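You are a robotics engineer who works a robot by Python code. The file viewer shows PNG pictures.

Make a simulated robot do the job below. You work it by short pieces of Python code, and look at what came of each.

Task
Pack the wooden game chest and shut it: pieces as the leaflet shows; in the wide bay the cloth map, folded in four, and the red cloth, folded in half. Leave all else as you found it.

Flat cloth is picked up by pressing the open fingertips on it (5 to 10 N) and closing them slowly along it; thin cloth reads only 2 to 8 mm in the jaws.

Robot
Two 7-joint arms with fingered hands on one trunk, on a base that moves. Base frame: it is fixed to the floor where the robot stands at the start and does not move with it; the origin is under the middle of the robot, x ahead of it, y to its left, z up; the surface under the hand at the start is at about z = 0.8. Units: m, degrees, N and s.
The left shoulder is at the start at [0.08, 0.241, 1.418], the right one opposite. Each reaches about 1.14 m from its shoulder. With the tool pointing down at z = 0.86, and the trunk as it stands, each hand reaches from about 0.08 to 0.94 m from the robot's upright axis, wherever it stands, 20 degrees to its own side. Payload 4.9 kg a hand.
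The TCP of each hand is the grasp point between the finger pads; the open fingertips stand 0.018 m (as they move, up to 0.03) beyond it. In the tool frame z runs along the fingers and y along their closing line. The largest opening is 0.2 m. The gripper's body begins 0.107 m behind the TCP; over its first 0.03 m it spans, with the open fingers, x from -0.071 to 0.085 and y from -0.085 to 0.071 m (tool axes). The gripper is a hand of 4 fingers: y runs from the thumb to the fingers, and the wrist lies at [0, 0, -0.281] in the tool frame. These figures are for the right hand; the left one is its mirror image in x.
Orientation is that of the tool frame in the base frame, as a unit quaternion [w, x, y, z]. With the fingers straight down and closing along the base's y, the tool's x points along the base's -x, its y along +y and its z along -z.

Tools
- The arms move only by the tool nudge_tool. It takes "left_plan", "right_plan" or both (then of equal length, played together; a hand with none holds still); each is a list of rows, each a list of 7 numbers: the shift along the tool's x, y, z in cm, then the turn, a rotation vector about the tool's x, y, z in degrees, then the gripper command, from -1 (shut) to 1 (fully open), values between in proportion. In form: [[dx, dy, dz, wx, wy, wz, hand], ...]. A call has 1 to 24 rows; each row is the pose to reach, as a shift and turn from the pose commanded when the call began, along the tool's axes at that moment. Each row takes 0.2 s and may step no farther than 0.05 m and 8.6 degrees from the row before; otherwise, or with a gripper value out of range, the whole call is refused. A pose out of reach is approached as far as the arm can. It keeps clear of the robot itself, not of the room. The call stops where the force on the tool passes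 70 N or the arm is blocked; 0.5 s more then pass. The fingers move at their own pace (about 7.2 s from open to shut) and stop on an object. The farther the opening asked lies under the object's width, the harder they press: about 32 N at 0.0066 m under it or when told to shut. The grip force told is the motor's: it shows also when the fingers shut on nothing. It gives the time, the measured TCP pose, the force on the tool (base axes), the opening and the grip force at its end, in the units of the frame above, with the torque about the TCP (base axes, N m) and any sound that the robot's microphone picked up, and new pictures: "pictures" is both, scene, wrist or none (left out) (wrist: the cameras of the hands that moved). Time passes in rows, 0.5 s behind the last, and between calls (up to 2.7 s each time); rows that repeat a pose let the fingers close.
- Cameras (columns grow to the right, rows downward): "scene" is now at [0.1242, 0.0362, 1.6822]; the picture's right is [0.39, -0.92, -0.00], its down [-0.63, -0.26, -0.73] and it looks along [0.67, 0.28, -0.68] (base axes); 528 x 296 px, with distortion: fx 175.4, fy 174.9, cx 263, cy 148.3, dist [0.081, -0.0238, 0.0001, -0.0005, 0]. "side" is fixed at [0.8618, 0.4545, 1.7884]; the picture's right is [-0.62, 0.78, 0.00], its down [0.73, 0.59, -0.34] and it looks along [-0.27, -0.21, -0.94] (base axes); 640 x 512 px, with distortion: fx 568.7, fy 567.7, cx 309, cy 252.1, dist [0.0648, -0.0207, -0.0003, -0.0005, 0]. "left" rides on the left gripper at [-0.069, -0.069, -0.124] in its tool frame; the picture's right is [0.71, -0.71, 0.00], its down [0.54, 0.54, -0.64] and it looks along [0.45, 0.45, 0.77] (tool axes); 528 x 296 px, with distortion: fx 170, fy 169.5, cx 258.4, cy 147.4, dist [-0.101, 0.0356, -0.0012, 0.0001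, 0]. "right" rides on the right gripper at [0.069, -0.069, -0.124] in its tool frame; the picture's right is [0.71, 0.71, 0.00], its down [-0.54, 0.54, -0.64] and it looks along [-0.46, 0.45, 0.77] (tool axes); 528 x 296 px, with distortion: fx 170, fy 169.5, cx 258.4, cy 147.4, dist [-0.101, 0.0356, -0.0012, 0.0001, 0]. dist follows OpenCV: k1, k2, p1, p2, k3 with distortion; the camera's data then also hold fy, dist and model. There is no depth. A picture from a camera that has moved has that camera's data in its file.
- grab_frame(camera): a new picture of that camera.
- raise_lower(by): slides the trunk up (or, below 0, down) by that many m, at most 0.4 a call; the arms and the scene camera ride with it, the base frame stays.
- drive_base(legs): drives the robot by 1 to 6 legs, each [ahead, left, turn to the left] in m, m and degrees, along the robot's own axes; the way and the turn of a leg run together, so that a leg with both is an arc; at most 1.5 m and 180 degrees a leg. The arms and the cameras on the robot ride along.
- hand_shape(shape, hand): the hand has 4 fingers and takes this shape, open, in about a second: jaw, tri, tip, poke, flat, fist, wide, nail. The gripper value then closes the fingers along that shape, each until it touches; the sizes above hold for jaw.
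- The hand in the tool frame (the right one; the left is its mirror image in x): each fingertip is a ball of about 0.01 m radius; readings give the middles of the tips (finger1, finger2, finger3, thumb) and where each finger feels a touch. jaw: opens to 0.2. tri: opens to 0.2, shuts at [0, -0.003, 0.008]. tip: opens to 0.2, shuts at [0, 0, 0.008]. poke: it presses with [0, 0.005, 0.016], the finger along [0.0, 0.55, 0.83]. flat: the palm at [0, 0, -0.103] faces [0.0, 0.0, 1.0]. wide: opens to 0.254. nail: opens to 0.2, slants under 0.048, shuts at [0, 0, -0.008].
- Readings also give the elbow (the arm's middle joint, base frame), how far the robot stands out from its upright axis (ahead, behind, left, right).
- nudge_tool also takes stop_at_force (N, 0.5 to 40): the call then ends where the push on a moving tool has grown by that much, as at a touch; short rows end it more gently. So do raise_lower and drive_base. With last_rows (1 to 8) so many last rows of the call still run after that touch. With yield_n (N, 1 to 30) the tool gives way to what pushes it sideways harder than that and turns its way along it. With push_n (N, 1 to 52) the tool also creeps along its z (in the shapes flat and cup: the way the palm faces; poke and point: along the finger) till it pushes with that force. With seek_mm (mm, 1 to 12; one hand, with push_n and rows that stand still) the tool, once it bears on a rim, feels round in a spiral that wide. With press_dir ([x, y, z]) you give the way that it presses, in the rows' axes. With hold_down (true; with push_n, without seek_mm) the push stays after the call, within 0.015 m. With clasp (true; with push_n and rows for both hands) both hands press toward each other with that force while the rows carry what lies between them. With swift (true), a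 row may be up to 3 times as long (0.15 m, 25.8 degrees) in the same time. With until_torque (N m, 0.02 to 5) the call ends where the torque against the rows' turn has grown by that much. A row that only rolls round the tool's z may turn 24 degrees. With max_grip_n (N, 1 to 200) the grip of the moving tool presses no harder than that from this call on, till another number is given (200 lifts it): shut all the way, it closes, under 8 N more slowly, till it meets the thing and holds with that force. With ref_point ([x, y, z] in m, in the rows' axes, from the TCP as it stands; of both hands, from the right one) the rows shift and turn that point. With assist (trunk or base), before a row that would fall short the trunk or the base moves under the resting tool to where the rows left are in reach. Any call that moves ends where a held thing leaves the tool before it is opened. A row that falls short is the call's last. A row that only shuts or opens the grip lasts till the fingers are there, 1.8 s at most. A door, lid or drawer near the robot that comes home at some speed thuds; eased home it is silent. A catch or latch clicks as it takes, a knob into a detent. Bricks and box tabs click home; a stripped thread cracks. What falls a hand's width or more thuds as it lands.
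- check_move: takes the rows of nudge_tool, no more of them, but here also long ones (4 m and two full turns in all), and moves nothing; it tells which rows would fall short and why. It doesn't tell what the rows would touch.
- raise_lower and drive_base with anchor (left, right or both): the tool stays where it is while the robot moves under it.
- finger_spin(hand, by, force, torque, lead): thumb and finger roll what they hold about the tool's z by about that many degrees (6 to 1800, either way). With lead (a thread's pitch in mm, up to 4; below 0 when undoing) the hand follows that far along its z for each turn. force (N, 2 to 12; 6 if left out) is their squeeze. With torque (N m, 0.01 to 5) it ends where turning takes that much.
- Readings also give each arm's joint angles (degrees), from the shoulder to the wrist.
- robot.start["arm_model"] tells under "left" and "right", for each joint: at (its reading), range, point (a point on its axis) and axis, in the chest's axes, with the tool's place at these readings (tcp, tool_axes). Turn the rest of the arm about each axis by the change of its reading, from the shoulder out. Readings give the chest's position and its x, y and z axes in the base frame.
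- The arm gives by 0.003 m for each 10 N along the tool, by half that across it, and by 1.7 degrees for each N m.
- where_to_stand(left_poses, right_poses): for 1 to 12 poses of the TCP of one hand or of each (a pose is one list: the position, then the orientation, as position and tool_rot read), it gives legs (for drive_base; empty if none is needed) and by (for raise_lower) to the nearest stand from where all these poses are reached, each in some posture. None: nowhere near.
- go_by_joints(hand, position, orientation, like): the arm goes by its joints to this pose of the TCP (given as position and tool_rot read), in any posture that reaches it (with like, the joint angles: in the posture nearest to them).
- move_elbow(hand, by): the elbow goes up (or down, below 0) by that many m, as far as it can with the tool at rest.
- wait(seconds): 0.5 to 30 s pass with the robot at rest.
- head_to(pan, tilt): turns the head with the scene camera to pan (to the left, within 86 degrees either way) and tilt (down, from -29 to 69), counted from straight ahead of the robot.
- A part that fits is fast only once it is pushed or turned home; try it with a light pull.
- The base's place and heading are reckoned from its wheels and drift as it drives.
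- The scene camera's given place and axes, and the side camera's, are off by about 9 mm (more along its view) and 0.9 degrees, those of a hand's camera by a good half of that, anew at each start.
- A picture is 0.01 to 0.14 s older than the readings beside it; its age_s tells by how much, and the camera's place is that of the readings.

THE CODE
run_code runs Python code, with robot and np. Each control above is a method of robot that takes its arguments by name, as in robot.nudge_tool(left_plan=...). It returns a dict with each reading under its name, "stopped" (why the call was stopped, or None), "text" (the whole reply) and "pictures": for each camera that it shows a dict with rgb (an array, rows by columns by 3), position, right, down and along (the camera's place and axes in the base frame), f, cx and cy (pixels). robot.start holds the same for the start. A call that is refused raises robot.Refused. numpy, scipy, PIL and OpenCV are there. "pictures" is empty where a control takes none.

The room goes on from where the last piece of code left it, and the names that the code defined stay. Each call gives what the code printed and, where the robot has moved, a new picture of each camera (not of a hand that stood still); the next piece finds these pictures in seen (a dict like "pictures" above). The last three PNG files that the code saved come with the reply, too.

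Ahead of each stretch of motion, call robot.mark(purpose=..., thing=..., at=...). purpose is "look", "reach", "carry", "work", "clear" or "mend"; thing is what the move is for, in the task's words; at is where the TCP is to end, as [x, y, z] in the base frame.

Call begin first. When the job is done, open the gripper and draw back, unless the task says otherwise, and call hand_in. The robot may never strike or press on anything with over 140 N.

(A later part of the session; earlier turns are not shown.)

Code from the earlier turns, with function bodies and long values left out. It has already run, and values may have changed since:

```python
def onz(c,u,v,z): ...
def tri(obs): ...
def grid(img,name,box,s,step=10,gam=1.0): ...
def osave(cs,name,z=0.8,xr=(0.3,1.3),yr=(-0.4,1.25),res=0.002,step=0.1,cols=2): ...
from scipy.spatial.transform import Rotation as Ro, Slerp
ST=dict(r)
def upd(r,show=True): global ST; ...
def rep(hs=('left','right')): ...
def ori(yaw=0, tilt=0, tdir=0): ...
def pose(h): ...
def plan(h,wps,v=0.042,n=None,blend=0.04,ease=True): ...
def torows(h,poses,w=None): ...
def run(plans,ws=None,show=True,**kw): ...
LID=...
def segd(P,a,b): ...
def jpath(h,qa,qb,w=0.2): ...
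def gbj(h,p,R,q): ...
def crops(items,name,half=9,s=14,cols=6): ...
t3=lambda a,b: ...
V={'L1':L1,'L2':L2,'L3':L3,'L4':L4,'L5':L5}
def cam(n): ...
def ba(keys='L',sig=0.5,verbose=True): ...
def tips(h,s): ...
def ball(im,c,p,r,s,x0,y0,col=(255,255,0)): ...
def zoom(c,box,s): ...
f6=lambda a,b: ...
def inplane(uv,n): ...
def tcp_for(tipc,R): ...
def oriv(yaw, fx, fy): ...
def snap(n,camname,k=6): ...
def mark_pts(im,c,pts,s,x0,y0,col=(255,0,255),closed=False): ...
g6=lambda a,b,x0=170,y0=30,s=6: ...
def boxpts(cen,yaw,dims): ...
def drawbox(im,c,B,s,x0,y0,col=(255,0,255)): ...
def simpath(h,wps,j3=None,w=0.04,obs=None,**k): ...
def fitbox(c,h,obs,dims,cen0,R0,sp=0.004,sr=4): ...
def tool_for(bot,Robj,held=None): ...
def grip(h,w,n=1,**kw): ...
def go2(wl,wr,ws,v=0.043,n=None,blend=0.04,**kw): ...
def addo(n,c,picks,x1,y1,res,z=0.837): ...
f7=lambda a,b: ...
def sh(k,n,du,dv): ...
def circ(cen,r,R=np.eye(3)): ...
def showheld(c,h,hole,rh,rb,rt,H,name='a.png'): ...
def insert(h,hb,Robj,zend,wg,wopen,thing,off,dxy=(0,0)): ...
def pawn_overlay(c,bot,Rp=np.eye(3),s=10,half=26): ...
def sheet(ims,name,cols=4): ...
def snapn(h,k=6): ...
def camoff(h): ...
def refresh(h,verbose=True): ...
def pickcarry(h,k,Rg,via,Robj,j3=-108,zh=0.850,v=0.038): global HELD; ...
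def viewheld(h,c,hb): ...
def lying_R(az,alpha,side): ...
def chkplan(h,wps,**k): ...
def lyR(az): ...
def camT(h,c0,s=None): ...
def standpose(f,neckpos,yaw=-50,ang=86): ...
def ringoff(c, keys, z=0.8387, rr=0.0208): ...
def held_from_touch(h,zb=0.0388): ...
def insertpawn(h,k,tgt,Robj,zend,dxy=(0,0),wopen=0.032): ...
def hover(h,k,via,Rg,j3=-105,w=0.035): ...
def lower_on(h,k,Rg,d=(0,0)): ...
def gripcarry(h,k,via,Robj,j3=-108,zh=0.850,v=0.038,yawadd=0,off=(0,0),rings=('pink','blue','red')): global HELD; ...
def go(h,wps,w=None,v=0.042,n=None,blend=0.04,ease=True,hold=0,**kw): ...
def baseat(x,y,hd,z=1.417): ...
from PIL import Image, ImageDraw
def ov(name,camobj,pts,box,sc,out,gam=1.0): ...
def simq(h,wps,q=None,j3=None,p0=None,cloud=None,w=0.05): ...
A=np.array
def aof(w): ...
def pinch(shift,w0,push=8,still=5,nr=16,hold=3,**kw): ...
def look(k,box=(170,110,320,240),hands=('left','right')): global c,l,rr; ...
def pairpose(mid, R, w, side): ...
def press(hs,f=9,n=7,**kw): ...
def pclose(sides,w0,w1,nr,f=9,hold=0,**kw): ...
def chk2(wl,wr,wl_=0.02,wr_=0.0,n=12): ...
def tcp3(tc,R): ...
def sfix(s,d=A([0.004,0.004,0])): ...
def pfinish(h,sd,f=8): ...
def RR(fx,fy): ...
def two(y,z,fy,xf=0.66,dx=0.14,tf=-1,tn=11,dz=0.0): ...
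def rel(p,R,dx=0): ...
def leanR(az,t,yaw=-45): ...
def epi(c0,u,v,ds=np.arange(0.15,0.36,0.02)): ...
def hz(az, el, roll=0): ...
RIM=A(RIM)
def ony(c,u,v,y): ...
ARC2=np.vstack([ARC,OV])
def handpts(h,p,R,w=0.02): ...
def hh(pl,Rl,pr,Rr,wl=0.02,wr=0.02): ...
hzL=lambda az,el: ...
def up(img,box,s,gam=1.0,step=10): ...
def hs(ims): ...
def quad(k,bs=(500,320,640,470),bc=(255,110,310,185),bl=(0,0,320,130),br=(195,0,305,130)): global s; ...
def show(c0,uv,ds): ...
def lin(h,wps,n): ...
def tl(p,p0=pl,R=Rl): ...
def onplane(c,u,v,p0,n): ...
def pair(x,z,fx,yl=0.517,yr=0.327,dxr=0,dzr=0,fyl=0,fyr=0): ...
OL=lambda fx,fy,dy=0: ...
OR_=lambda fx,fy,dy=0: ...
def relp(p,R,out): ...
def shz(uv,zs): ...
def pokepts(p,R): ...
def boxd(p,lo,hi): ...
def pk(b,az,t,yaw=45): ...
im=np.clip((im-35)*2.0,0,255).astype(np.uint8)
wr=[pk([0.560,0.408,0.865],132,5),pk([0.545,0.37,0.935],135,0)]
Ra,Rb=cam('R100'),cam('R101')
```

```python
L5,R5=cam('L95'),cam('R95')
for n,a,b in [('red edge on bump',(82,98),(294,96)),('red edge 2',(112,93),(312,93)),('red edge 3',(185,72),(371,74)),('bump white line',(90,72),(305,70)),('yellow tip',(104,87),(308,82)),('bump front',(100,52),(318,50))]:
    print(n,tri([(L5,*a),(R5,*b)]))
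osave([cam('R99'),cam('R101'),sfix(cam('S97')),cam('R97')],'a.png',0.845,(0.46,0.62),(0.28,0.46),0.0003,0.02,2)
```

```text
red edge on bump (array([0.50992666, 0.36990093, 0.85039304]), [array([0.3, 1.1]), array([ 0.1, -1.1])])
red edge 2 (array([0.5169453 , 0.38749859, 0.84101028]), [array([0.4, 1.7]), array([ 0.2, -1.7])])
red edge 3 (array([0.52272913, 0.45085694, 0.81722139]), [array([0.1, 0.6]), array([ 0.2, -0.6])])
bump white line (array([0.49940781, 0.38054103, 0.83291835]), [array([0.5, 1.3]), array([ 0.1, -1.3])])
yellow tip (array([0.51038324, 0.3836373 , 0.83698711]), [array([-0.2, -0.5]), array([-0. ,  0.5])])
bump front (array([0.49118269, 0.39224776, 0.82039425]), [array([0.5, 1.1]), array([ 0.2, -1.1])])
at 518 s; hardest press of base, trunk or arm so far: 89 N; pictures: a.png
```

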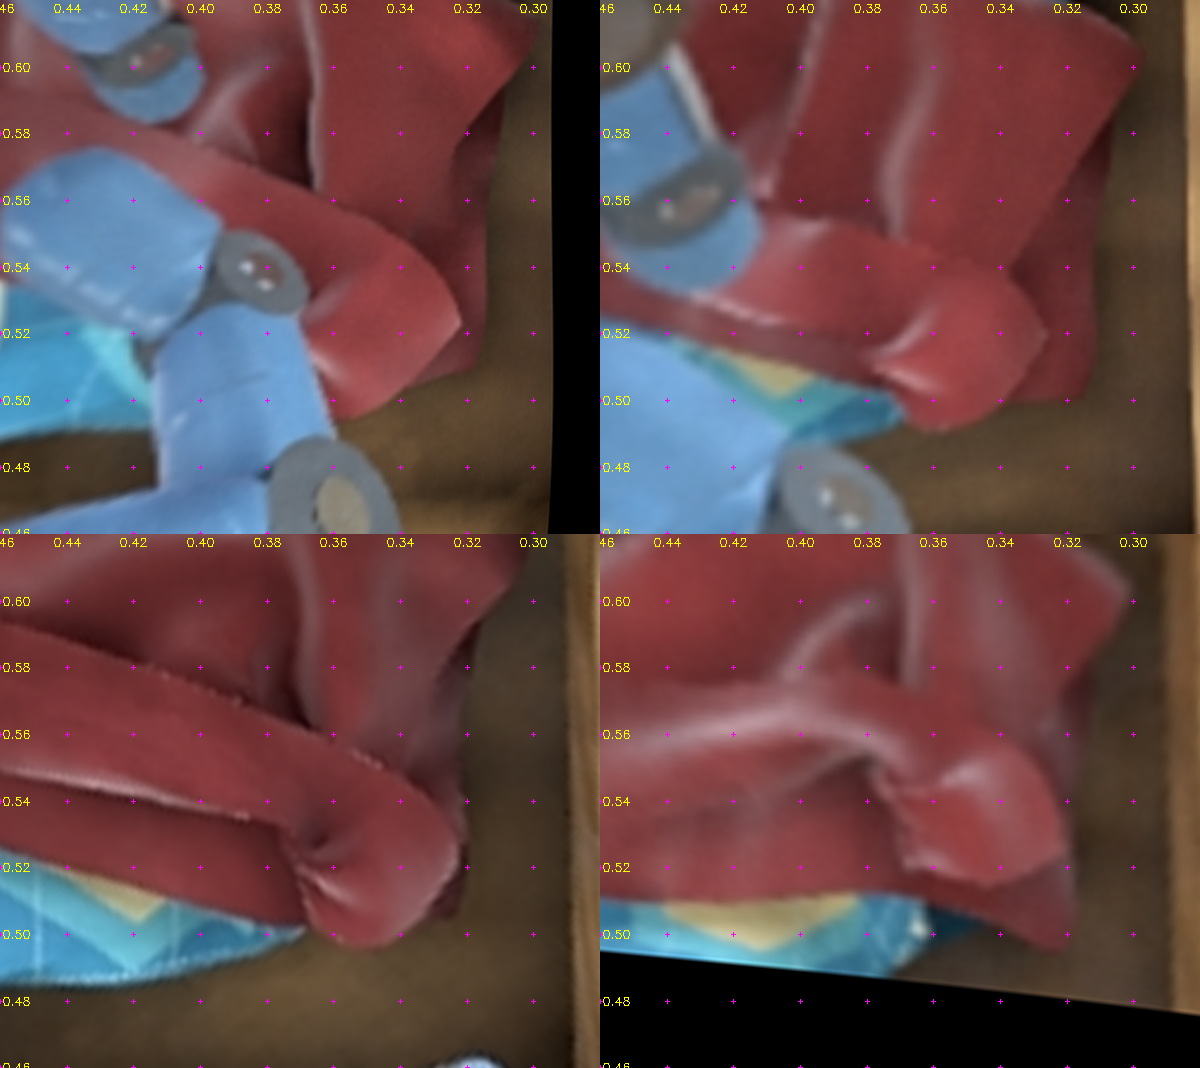

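```python
S1=sfix(cam('S101'))
for n,uvs in [('crease',[(466,354),(445,328),(425,300)]),('edge',[(445,368),(425,343),(412,318)]),('low',[(473,343),(445,315),(428,293)])]:
    print(n,[onz(S1,*uv,0.828).round(3).tolist() for uv in uvs])
```

```text
crease [[0.563, 0.546, 0.828], [0.548, 0.494, 0.828], [0.528, 0.439, 0.828]]
edge [[0.604, 0.532, 0.828], [0.59, 0.482, 0.828], [0.568, 0.44, 0.828]]
low [[0.54, 0.545, 0.828], [0.529, 0.481, 0.828], [0.514, 0.436, 0.828]]
at 518 s; hardest press of base, trunk or arm so far: 89 N; pictures: none, as the robot has not moved
```

```python
robot.mark(purpose='mend',thing='red cloth (take it up by its upper edge to fold it anew)',at=[0.552,0.487,0.842])
r=robot.hand_shape(shape='jaw',hand='right'); upd(r,False); rep(('right',))
```

```text
t 519.3 stopped: None base [0.0233, 0.6558, 0.2] chest [0.0278, 0.6528, 1.4147]
right [0.5446, 0.3702, 0.943] [0.0, -0.385, 0.923, -0.001] F [0.7, 0.5, 0.8] w 0.1937 g 0.1 q [59.4, 92.0, -119.0, 123.9, 74.3, -65.1, -67.8] elb [0.36, 0.046, 1.41]
at 519 s; hardest press of base, trunk or arm so far: 89 N; pictures: scene, right, side
```

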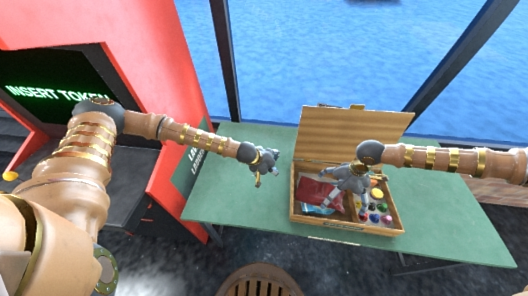

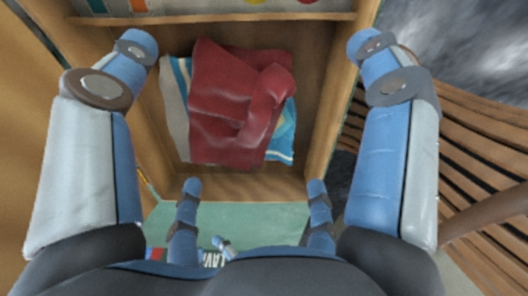

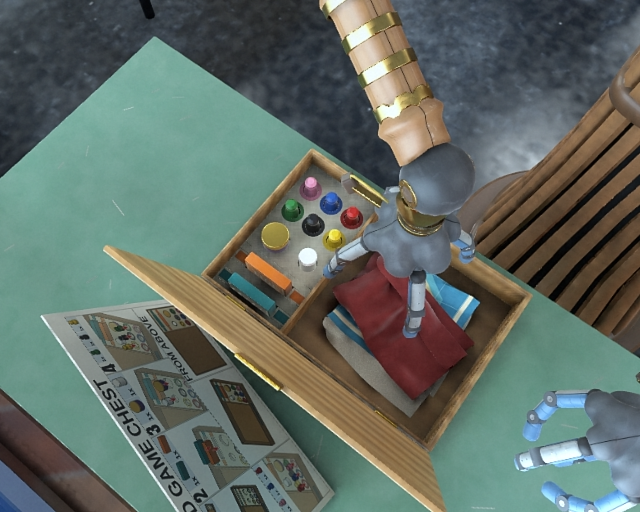

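```python
Rg=ori(29); w0=0.07
G=pairpose([0.536,0.488,0.840],Rg,w0,[-1,0.3,0]); print(G.round(3))
p0,R0=pose('right')
PR=plan('right',[(A([0.56,0.45,0.915]),ori(33)),(G+A([0,0,0.045]),Rg)],n=18,ease=True)+[(G+A([0,0,dz]),Rg,0) for dz in (0.038,0.03,0.021,0.012,0.005,0.0)]
r=run({'right':PR},{'right':w0})
if not r['stopped'] and ST['right_width']<0.078:
    r=press(['right'],6,4)
    r=pclose({'right':[-1,0.3,0]},w0,0.0,12,f=6,hold=2,max_grip_n=25)
    if r['stopped']: r=pfinish('right',[-1,0.3,0],6)
look(102,box=(280,150,380,230),hands=('right',)); grid(V['R102']['rgb'],'a.png',(150,0,390,220),5,20,0.75)
```

```text
[0.566 0.479 0.848]
t 525.1 stopped: None base [0.0233, 0.6558, 0.2] chest [0.0282, 0.6534, 1.4158]
right [0.5666, 0.4793, 0.8477] [0.001, -0.249, 0.969, -0.001] F [0.3, -1.0, 1.3] w 0.0711 g 0.1 q [45.5, 78.9, -121.2, 113.0, 65.5, -66.8, -43.0] elb [0.431, 0.128, 1.309]
t 526.2 stopped: None base [0.0233, 0.6558, 0.2] chest [0.0282, 0.6535, 1.4158]
right [0.5672, 0.4784, 0.8445] [0.001, -0.249, 0.969, -0.001] F [0.1, -1.1, 1.5] w 0.0711 g 0.0 q [45.5, 78.6, -121.4, 112.6, 65.3, -66.6, -43.2] elb [0.431, 0.128, 1.307]
t 530.1 stopped: None base [0.0233, 0.6558, 0.2] chest [0.0281, 0.6534, 1.4158]
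right [0.5476, 0.4845, 0.84] [0.001, -0.249, 0.969, -0.001] F [0.7, -0.4, 1.9] w 0.0 g 24.9 q [45.8, 77.8, -122.4, 114.8, 63.1, -67.2, -40.6] elb [0.428, 0.127, 1.3]
at 531 s; hardest press of base, trunk or arm so far: 89 N; pictures: scene, right, side, b.png, a.png
```

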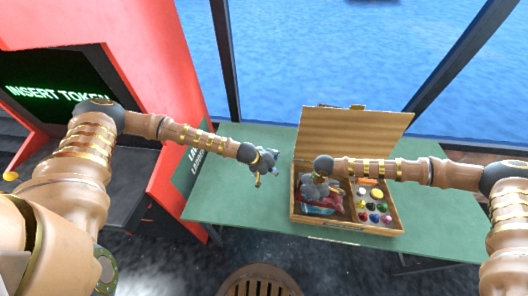

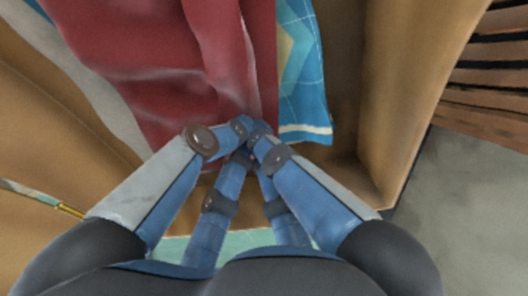

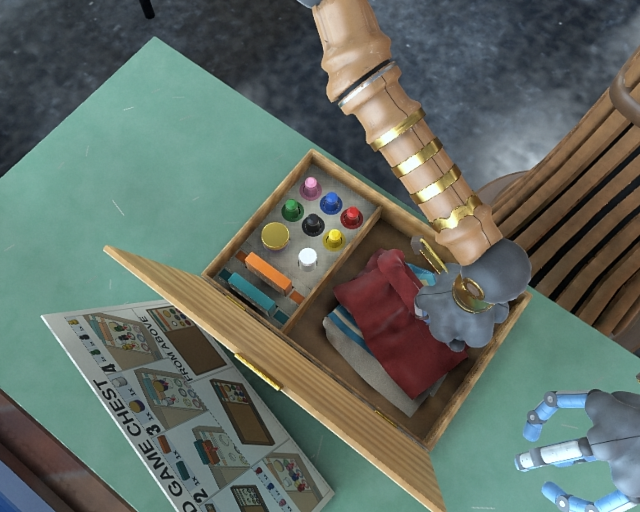

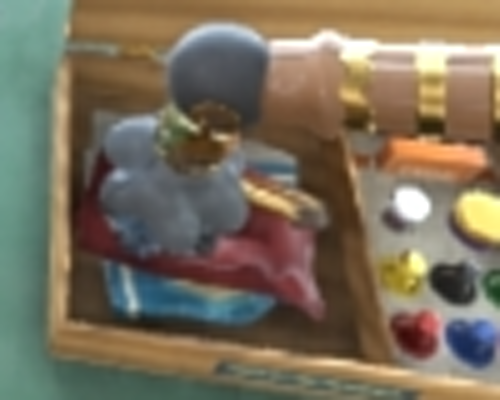

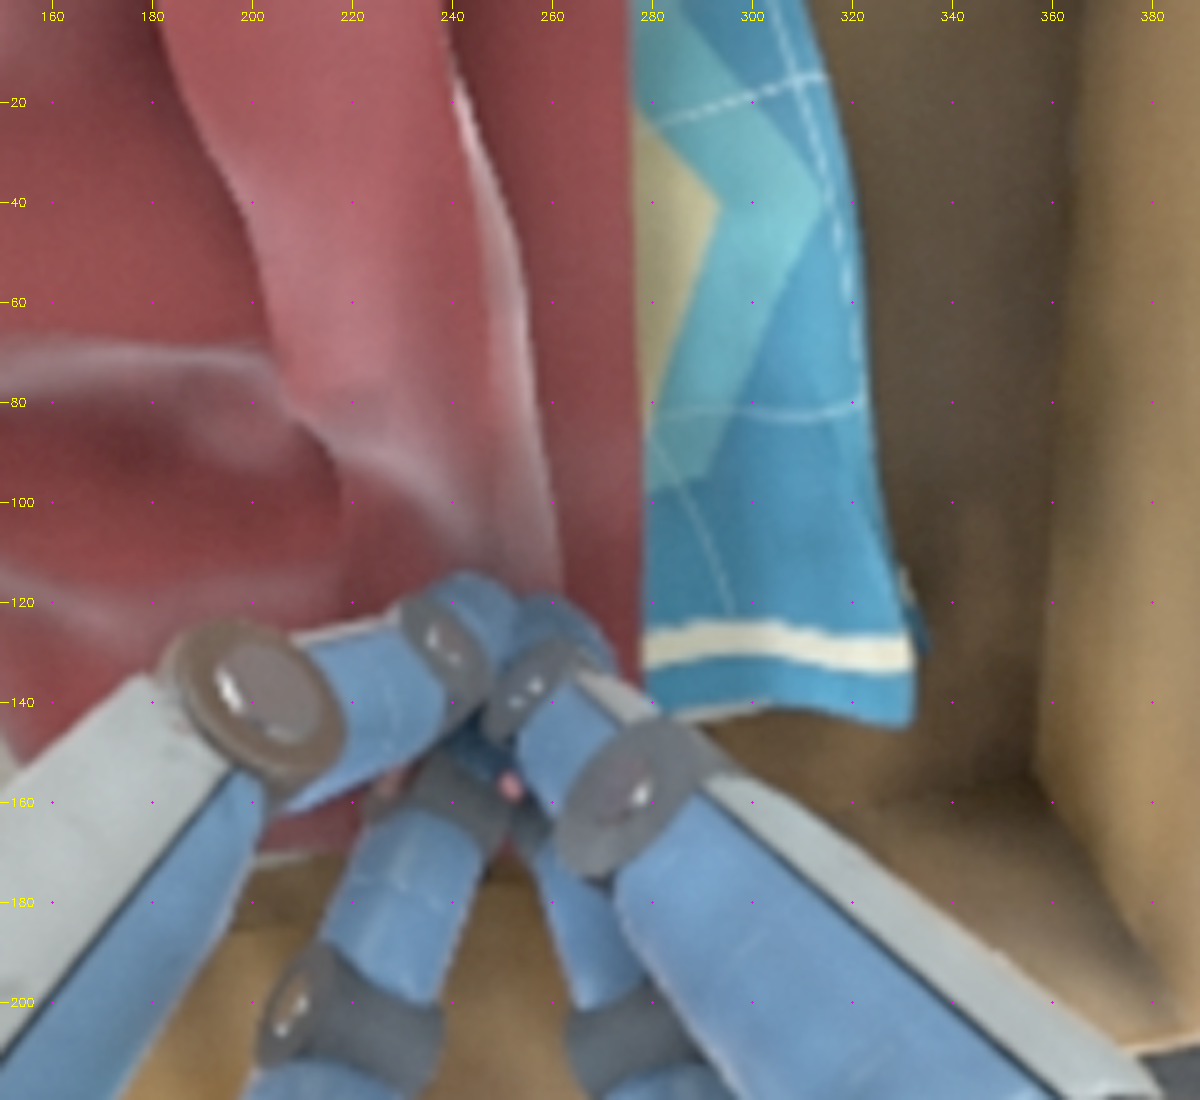

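```python
p0,R0=pose('right')
PR=[(p0+A([0,0,0.008]),Rg,0),(p0+A([0.002,-0.001,0.018]),Rg,0)]+[(p0+A([0.002+0.016*t,-0.001-0.005*t,0.018+0.012*t]),Rg,0) for t in np.linspace(0,1,13)[1:]]
r=run({'right':PR},{'right':[0.0,0.0]+[0.07]*12})
look(103,box=(280,150,380,230),hands=('right',)); grid(V['R103']['rgb'],'a.png',(150,0,390,220),5,20,0.75)
osave([cam('R103')],'c.png',0.826,(0.48,0.70),(0.38,0.58),0.0003,0.02,1)
```

```text
t 536.6 stopped: None base [0.0233, 0.6558, 0.2] chest [0.0281, 0.6533, 1.4158]
right [0.5657, 0.4784, 0.8699] [0.001, -0.253, 0.967, 0.0] F [-0.7, 0.2, 1.4] w 0.0698 g 0.0 q [46.2, 80.2, -119.5, 115.0, 66.9, -68.3, -43.4] elb [0.43, 0.122, 1.32]
at 537 s; hardest press of base, trunk or arm so far: 89 N; pictures: scene, right, side, b.png, a.png, c.png
```

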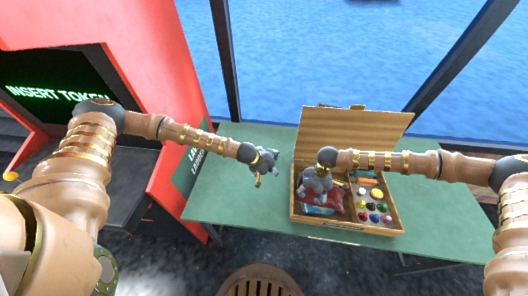

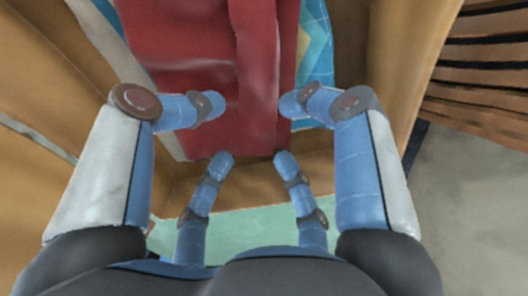

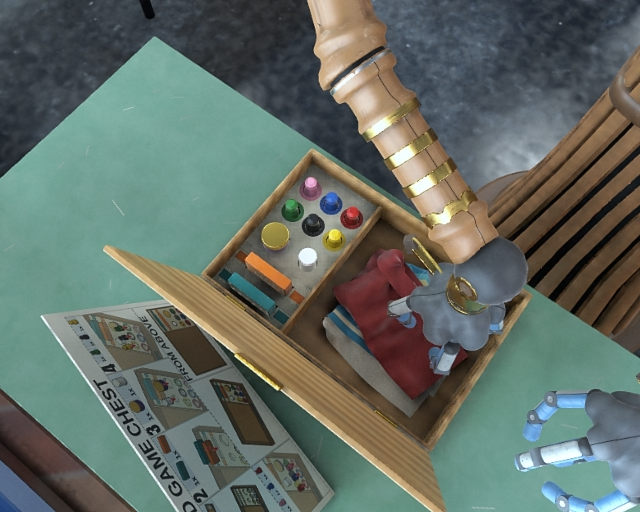

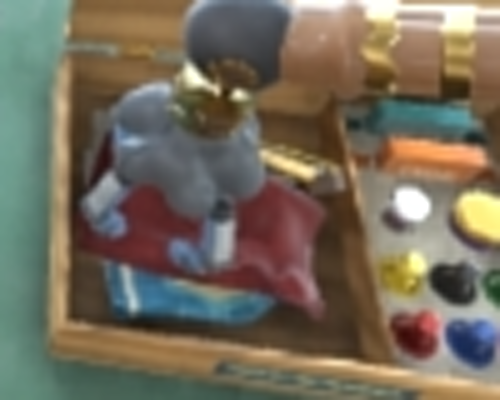

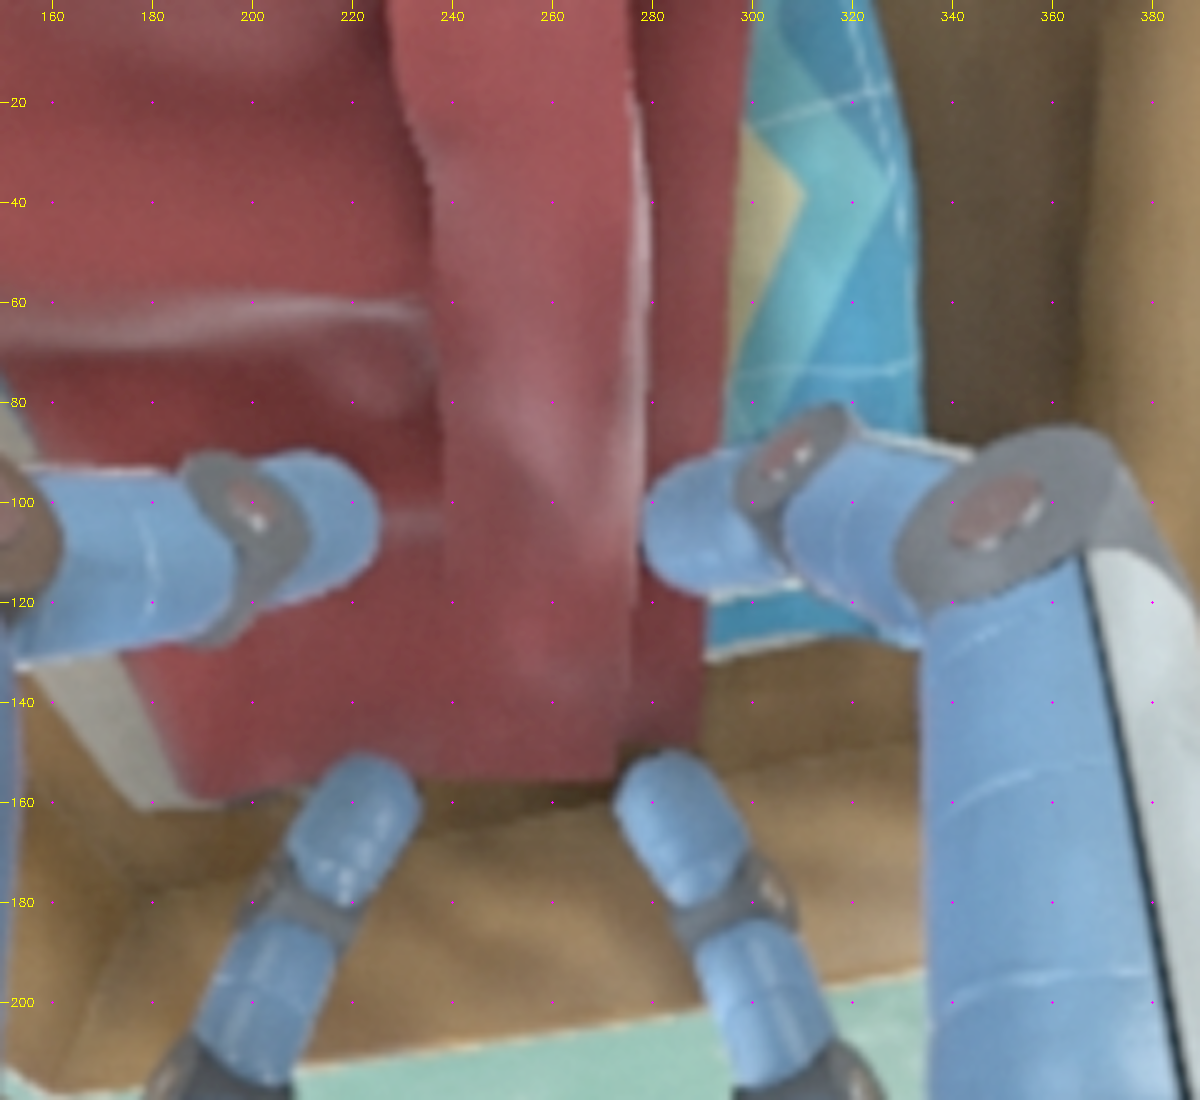

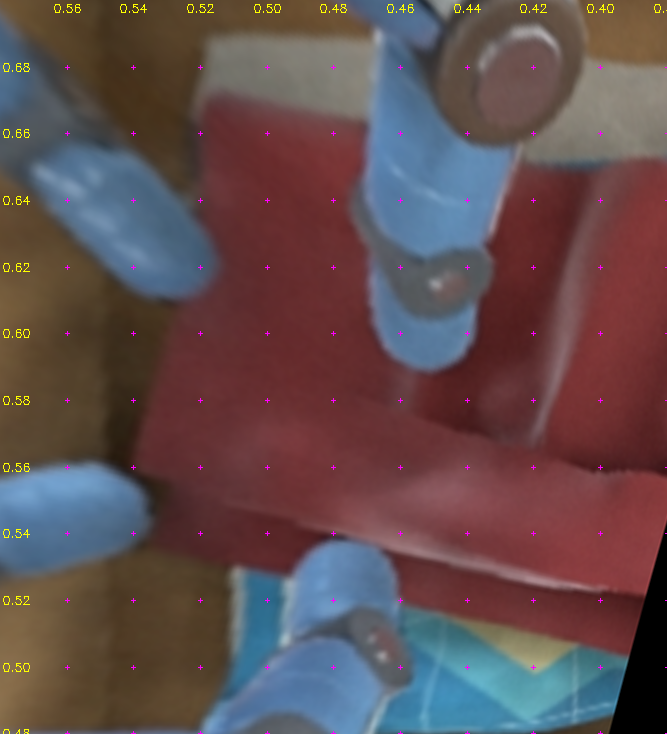

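```python
G=pairpose([0.531,0.470,0.828],Rg,w0,[-1,0.3,0]); print(G.round(3))
p0,R0=pose('right')
PR=[(G+A([0,0,dz]),Rg,0) for dz in (0.024,0.013,0.005,0.0)]
r=run({'right':PR},{'right':w0})
r=press(['right'],9,6)
r=pclose({'right':[-1,0.3,0]},w0,0.0,13,f=9,hold=2,max_grip_n=25)
if r['stopped']: r=pfinish('right',[-1,0.3,0],9)
look(104,box=(280,150,380,230),hands=('right',)); grid(V['R104']['rgb'],'a.png',(150,0,390,220),5,20,0.75)
```

```text
[0.561 0.461 0.836]
t 537.7 stopped: None base [0.0233, 0.6558, 0.2] chest [0.0279, 0.6532, 1.4158]
right [0.5604, 0.4614, 0.8357] [0.0, -0.249, 0.969, 0.001] F [-0.2, -0.2, 1.4] w 0.0698 g 0.1 q [47.9, 77.9, -122.4, 113.0, 64.1, -66.3, -44.7] elb [0.417, 0.115, 1.301]
t 539.4 stopped: None base [0.0232, 0.6558, 0.2] chest [0.0275, 0.6535, 1.4159]
right [0.5606, 0.4615, 0.8305] [0.001, -0.249, 0.969, 0.0] F [-0.4, 0.0, 7.4] w 0.07 g 0.0 q [47.8, 77.5, -122.7, 112.5, 63.6, -66.0, -44.8] elb [0.417, 0.116, 1.297]
t 542.7 stopped: None base [0.0232, 0.6559, 0.2] chest [0.0277, 0.6535, 1.4158]
right [0.5417, 0.4665, 0.8268] [0.002, -0.249, 0.969, -0.001] F [4.0, -0.9, 9.9] w 0.0317 g 25.4 q [48.3, 76.7, -123.8, 114.8, 61.2, -66.7, -42.2] elb [0.413, 0.114, 1.291]
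at 543 s; hardest press of base, trunk or arm so far: 89 N; pictures: scene, right, side, b.png, a.png
```

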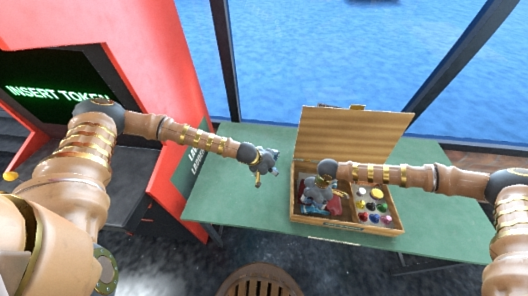

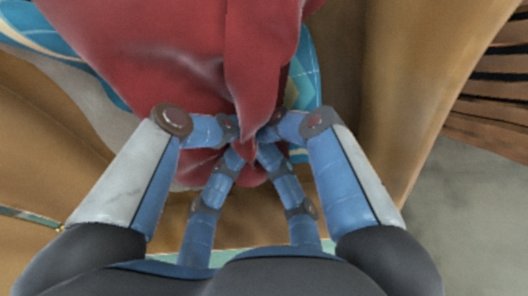

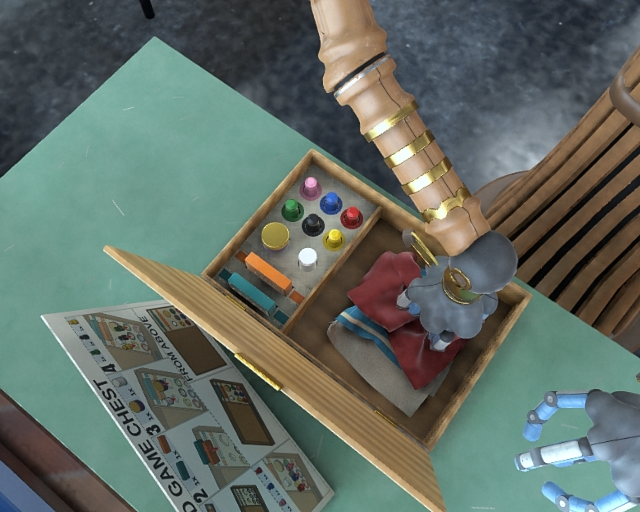

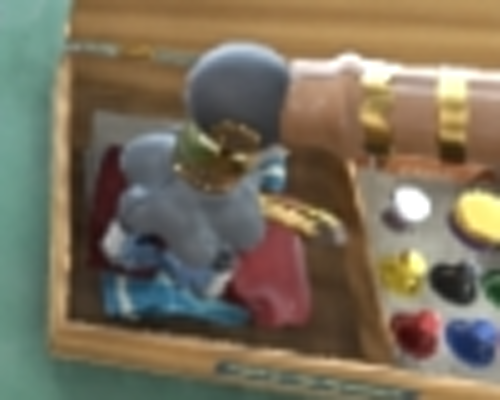

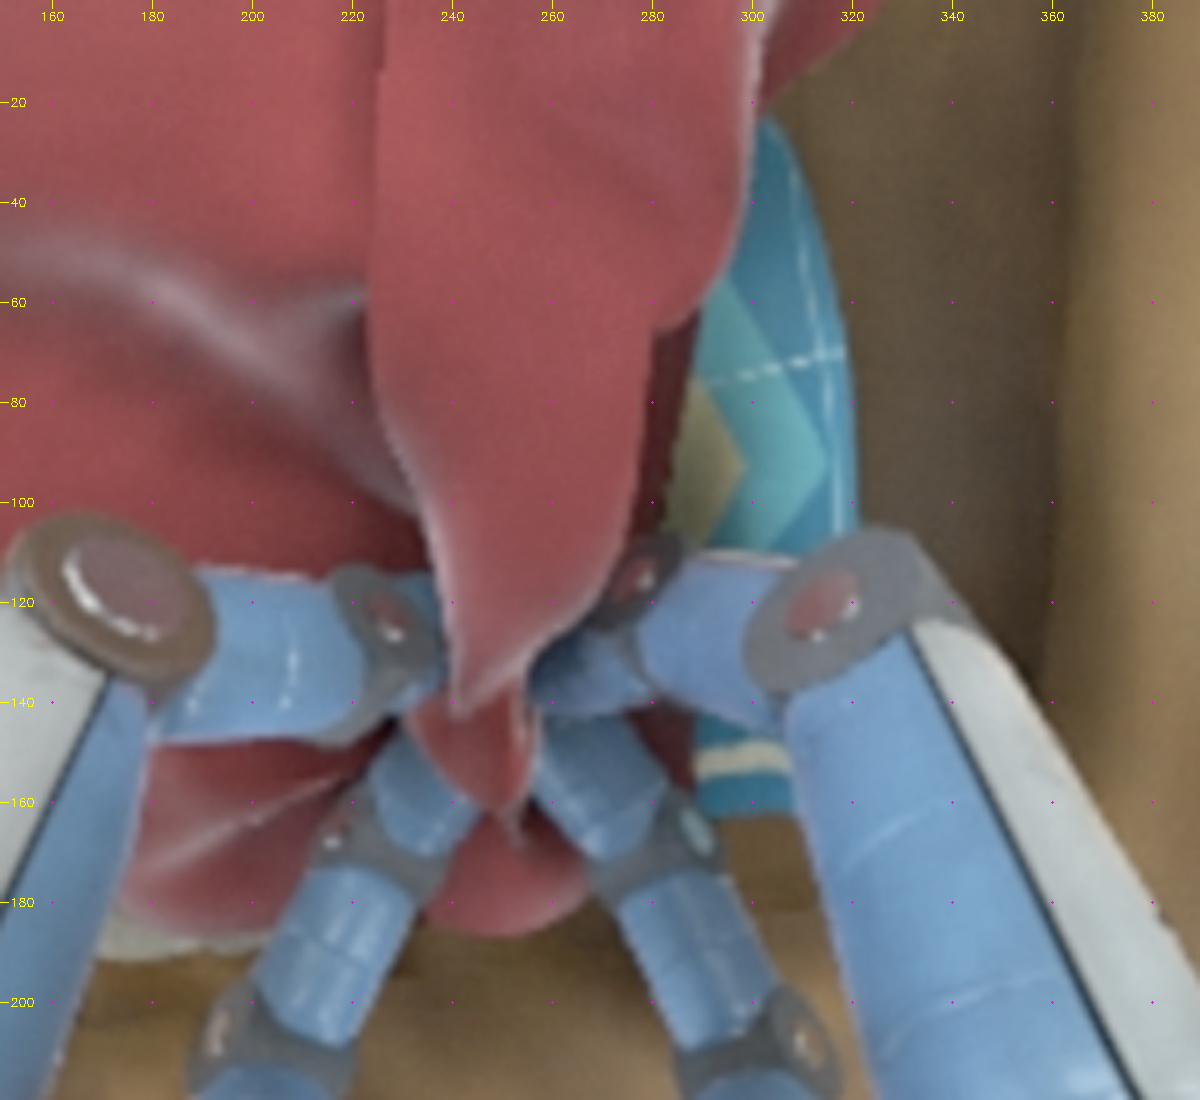

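```python
p0,R0=pose('right')
PR=[(p0+A([0.1*dz,0,dz]),Rg,0) for dz in (0.006,0.014,0.024,0.036,0.048,0.056)]
r=run({'right':PR},{'right':0})
look(105,box=(280,150,380,230),hands=('right',)); grid(V['R105']['rgb'],'a.png',(120,0,400,220),4,20,0.75)
s=sfix(snap('S105','side',2)); grid(V['S105']['rgb'],'c.png',(300,220,520,440),4,20,0.8)
```

```text
t 544.4 stopped: None base [0.0233, 0.6558, 0.2] chest [0.0281, 0.6533, 1.4158]
right [0.5467, 0.4668, 0.8808] [-0.003, -0.249, 0.969, -0.001] F [0.4, -0.3, 0.7] w 0.0277 g 25.3 q [49.0, 80.5, -119.4, 118.6, 66.3, -69.9, -42.5] elb [0.416, 0.106, 1.322]
at 545 s; hardest press of base, trunk or arm so far: 89 N; pictures: scene, right, side, b.png, a.png, c.png
```

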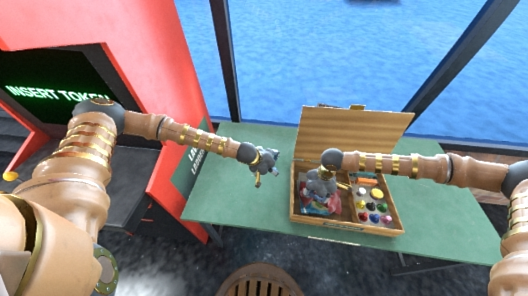

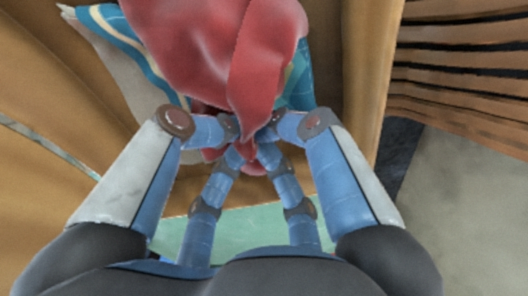

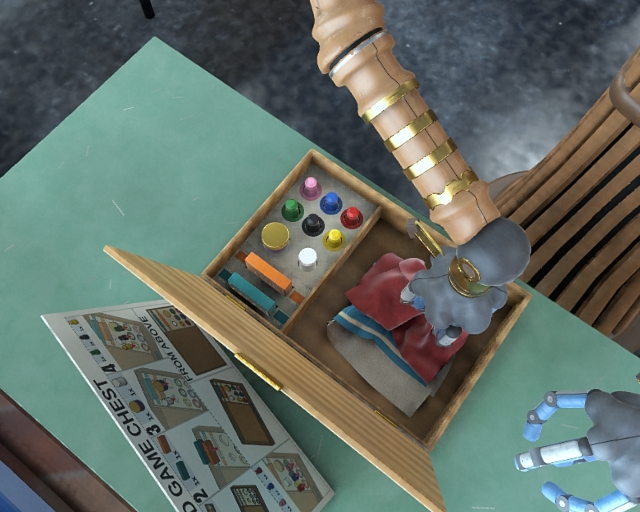

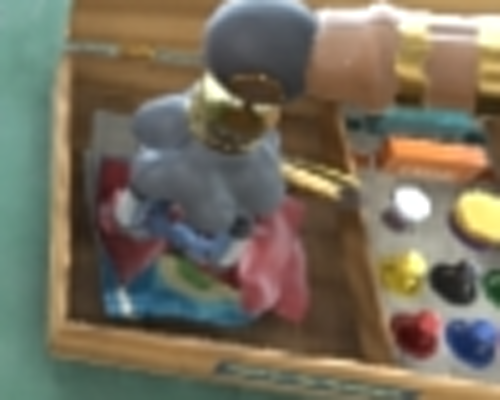

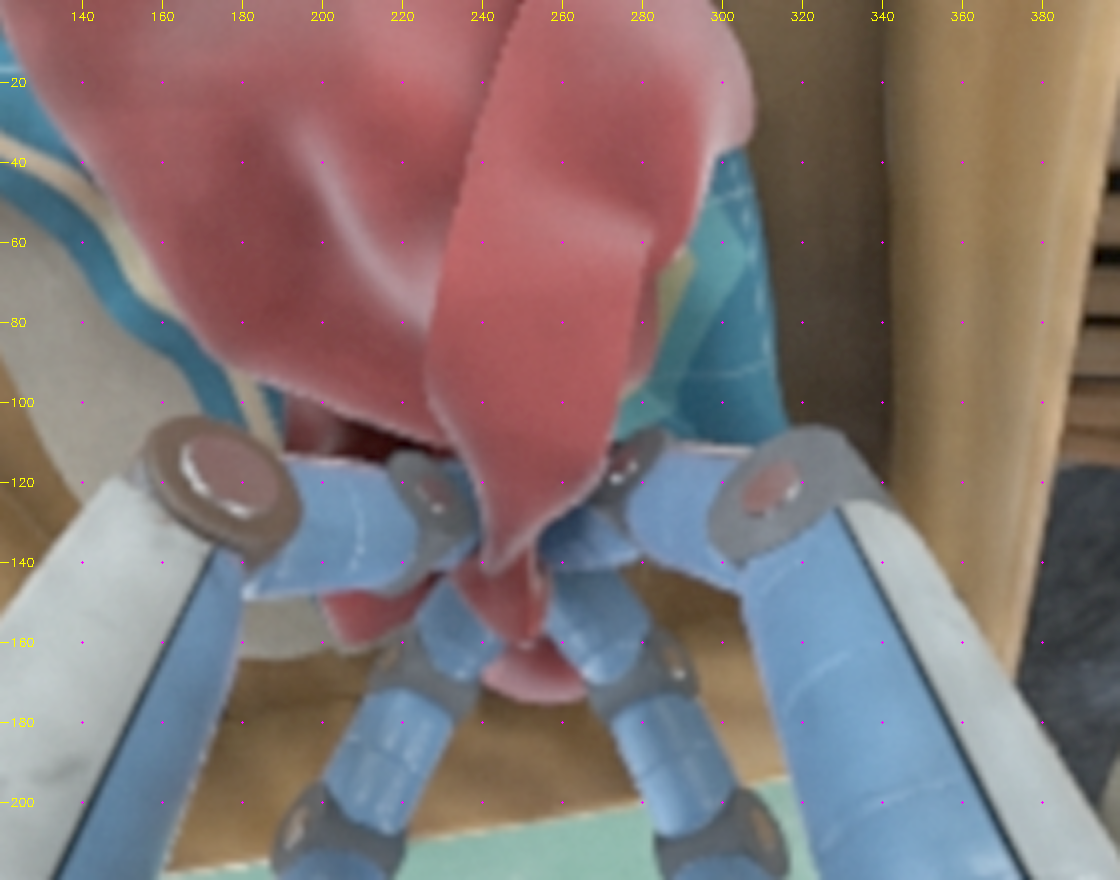

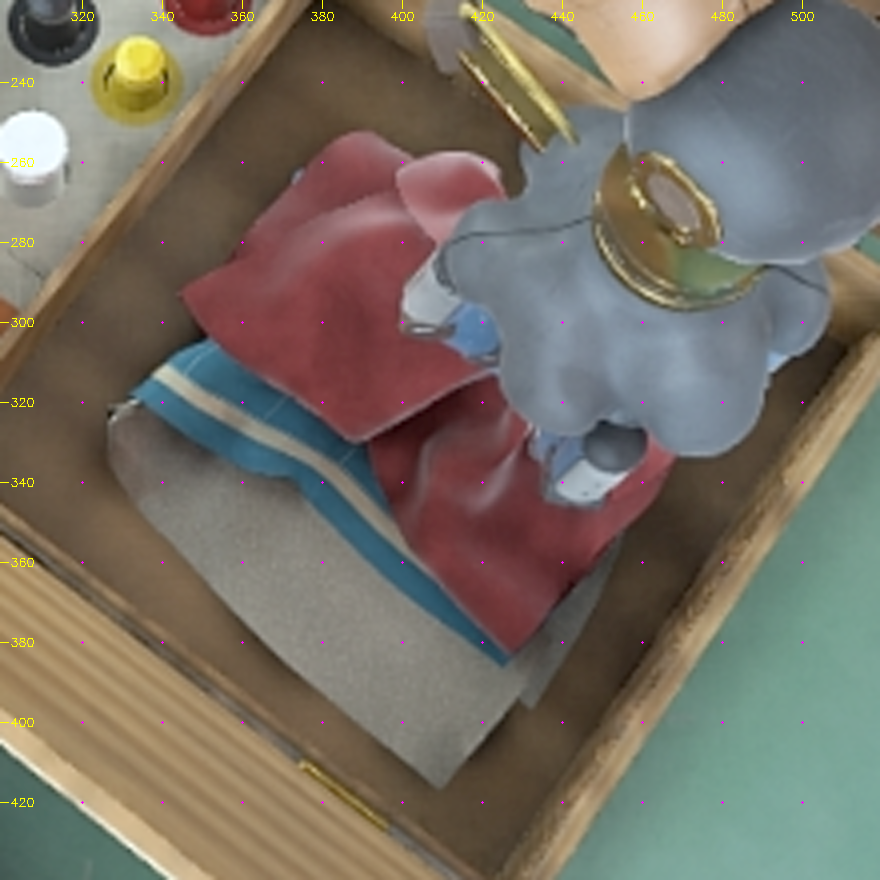

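```python
p0,R0=pose('right')
PR=[(p0+A([0.3*dz,-0.2*dz,dz]),Rg,0) for dz in (0.01,0.024,0.04,0.054,0.062)]
r=run({'right':PR},{'right':0})
look(106,box=(280,150,380,230),hands=('right',)); grid(V['R106']['rgb'],'a.png',(120,0,400,220),4,20,0.75)
s=sfix(snap('S106','side',2)); grid(V['S106']['rgb'],'c.png',(300,220,520,440),4,20,0.8)
Image.fromarray(hs([up(V[f'C{k}']['rgb'],(288,165,352,222),7,0.8) for k in (103,105,106)])).save('b.png')
```

```text
t 546.0 stopped: None base [0.0232, 0.6558, 0.2] chest [0.028, 0.6532, 1.4157]
right [0.5655, 0.4542, 0.9429] [0.0, -0.252, 0.968, 0.003] F [-0.7, 0.4, 0.2] w 0.0276 g 24.5 q [50.8, 85.8, -114.1, 120.7, 73.4, -71.4, -45.7] elb [0.412, 0.092, 1.367]
at 547 s; hardest press of base, trunk or arm so far: 89 N; pictures: scene, right, side, c.png, t.png, b.png
```

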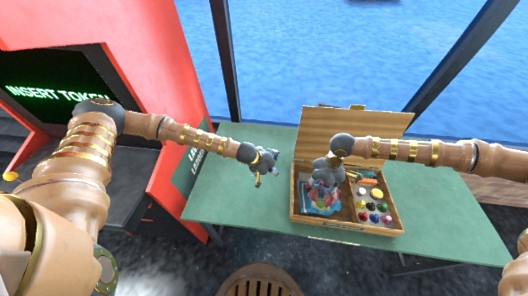

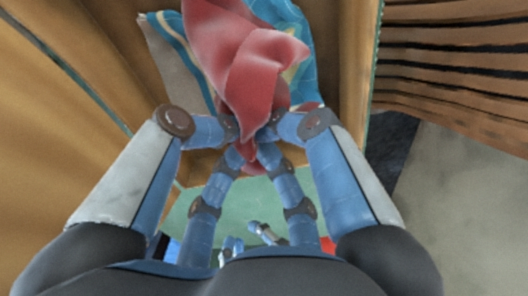

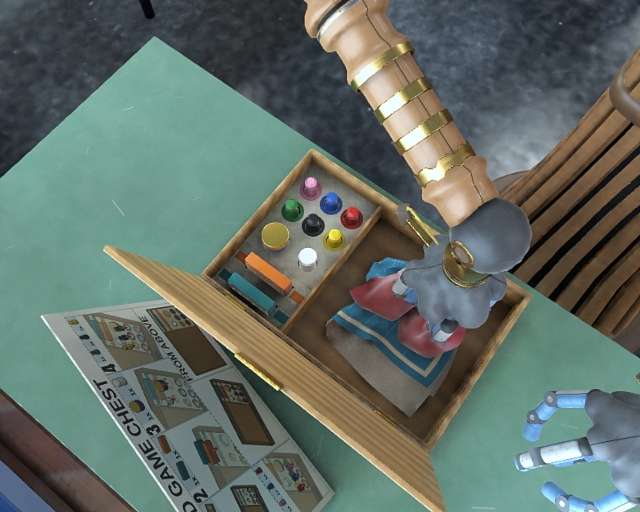

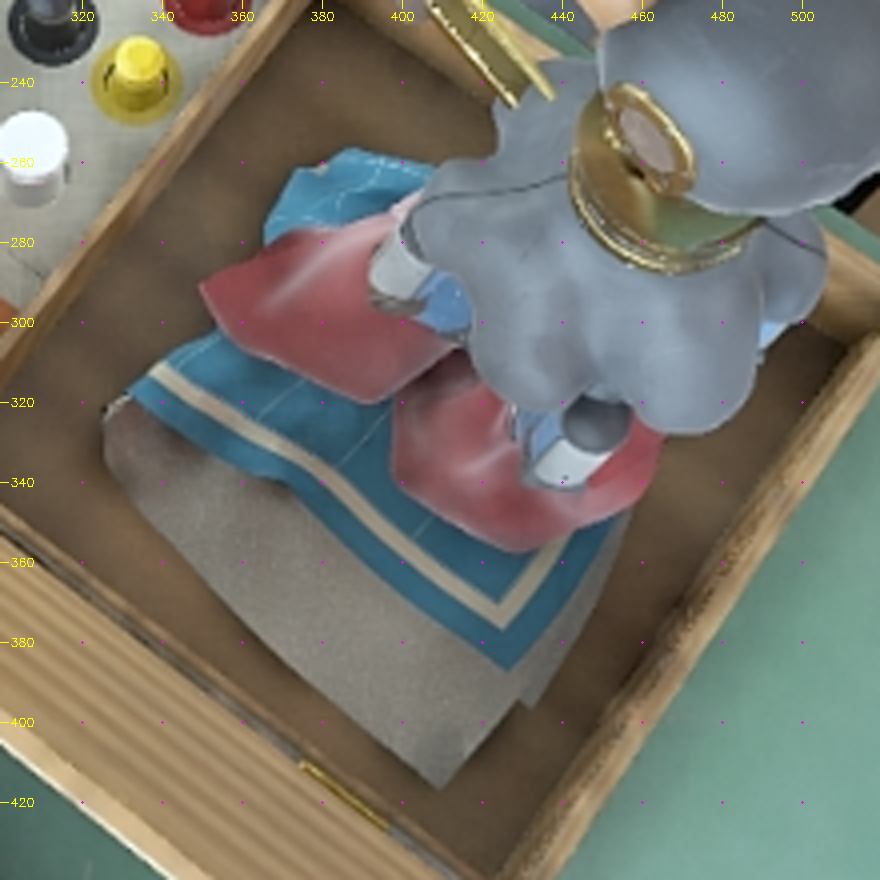

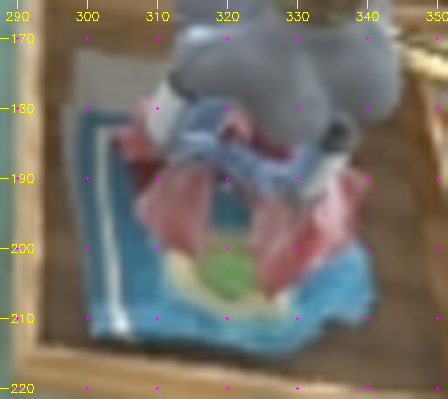

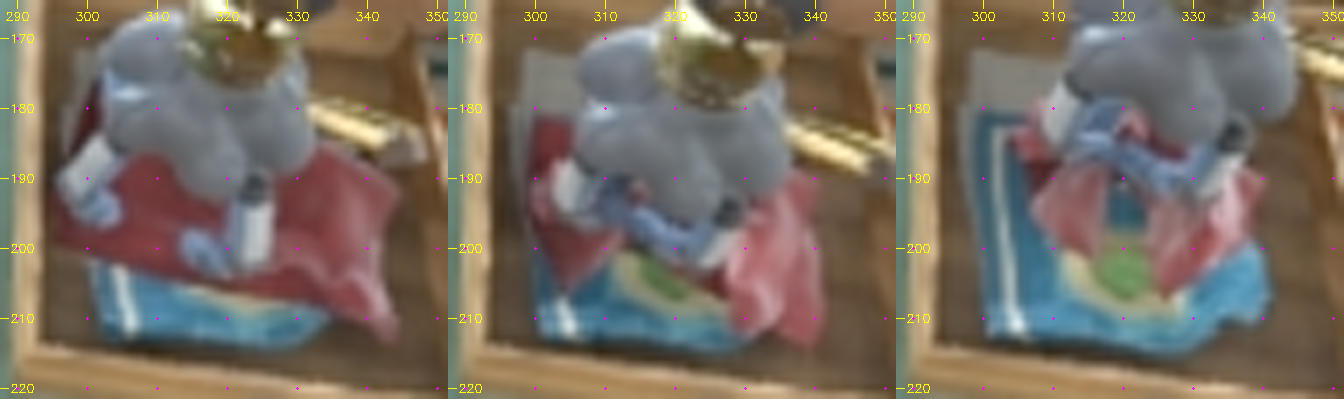

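```python
pr,Rr=pose('right')
wr=[(A([0.57,0.47,1.06]),oriv(10,3,0)),(A([0.575,0.51,1.16]),oriv(-50,8,2)),(A([0.58,0.54,1.24]),oriv(-115,10,4))]
wl=[(A([0.63,0.72,1.0]),hzL(-50,-35)),(A([0.585,0.71,1.09]),hzL(-72,-6))]
simq('left',wl,cloud=np.vstack([ARC2,RIM])); simq('right',wr,cloud=LID)
PL=plan('left',wl,n=22); PR=plan('right',wr,n=22)
print(min(hh(a[0],a[1],b[0],b[1],0.06) for a,b in zip(PL,PR)), max(np.degrees(Ro.from_matrix(a[1].T@b[1]).magnitude()) for a,b in zip(PR[:-1],PR[1:])))
res=robot.check_move(left_plan=torows('left',PL,0.06),right_plan=torows('right',PR,0))['text'].split('\n')[0]; print(res)
```

```text
[0.63 0.72 1.  ] q [  70.   66. -117.  127.   34.  -33.   71.] elb [0.27 1.26 1.22] wr [0.48 0.9  1.16] e 0.0 {}
[0.585 0.71  1.09 ] q [  67.   80. -128.  119.   34.   23.   69.] elb [0.3  1.28 1.32] wr [0.5  0.98 1.11] e 0.0 {}
[0.57 0.47 1.06] q [  52.   92. -102.  127.   81.  -78.  -23.] elb [0.41 0.09 1.43] wr [0.55 0.47 1.34] e 0.0 {}
[0.575 0.51  1.16 ] q [ 49.  96. -90. 130.  87. -84.  42.] elb [0.42 0.1  1.46] wr [0.53 0.51 1.44] e 0.0 {}
[0.58 0.54 1.24] q [ 46. 101. -81. 127.  95. -85. 107.] elb [0.43 0.13 1.51] wr [0.53 0.53 1.52] e 0.0 {}
0.13120118885701082 7.293926338984029
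every row is in reach
at 547 s; hardest press of base, trunk or arm so far: 89 N; pictures: scene, side
```

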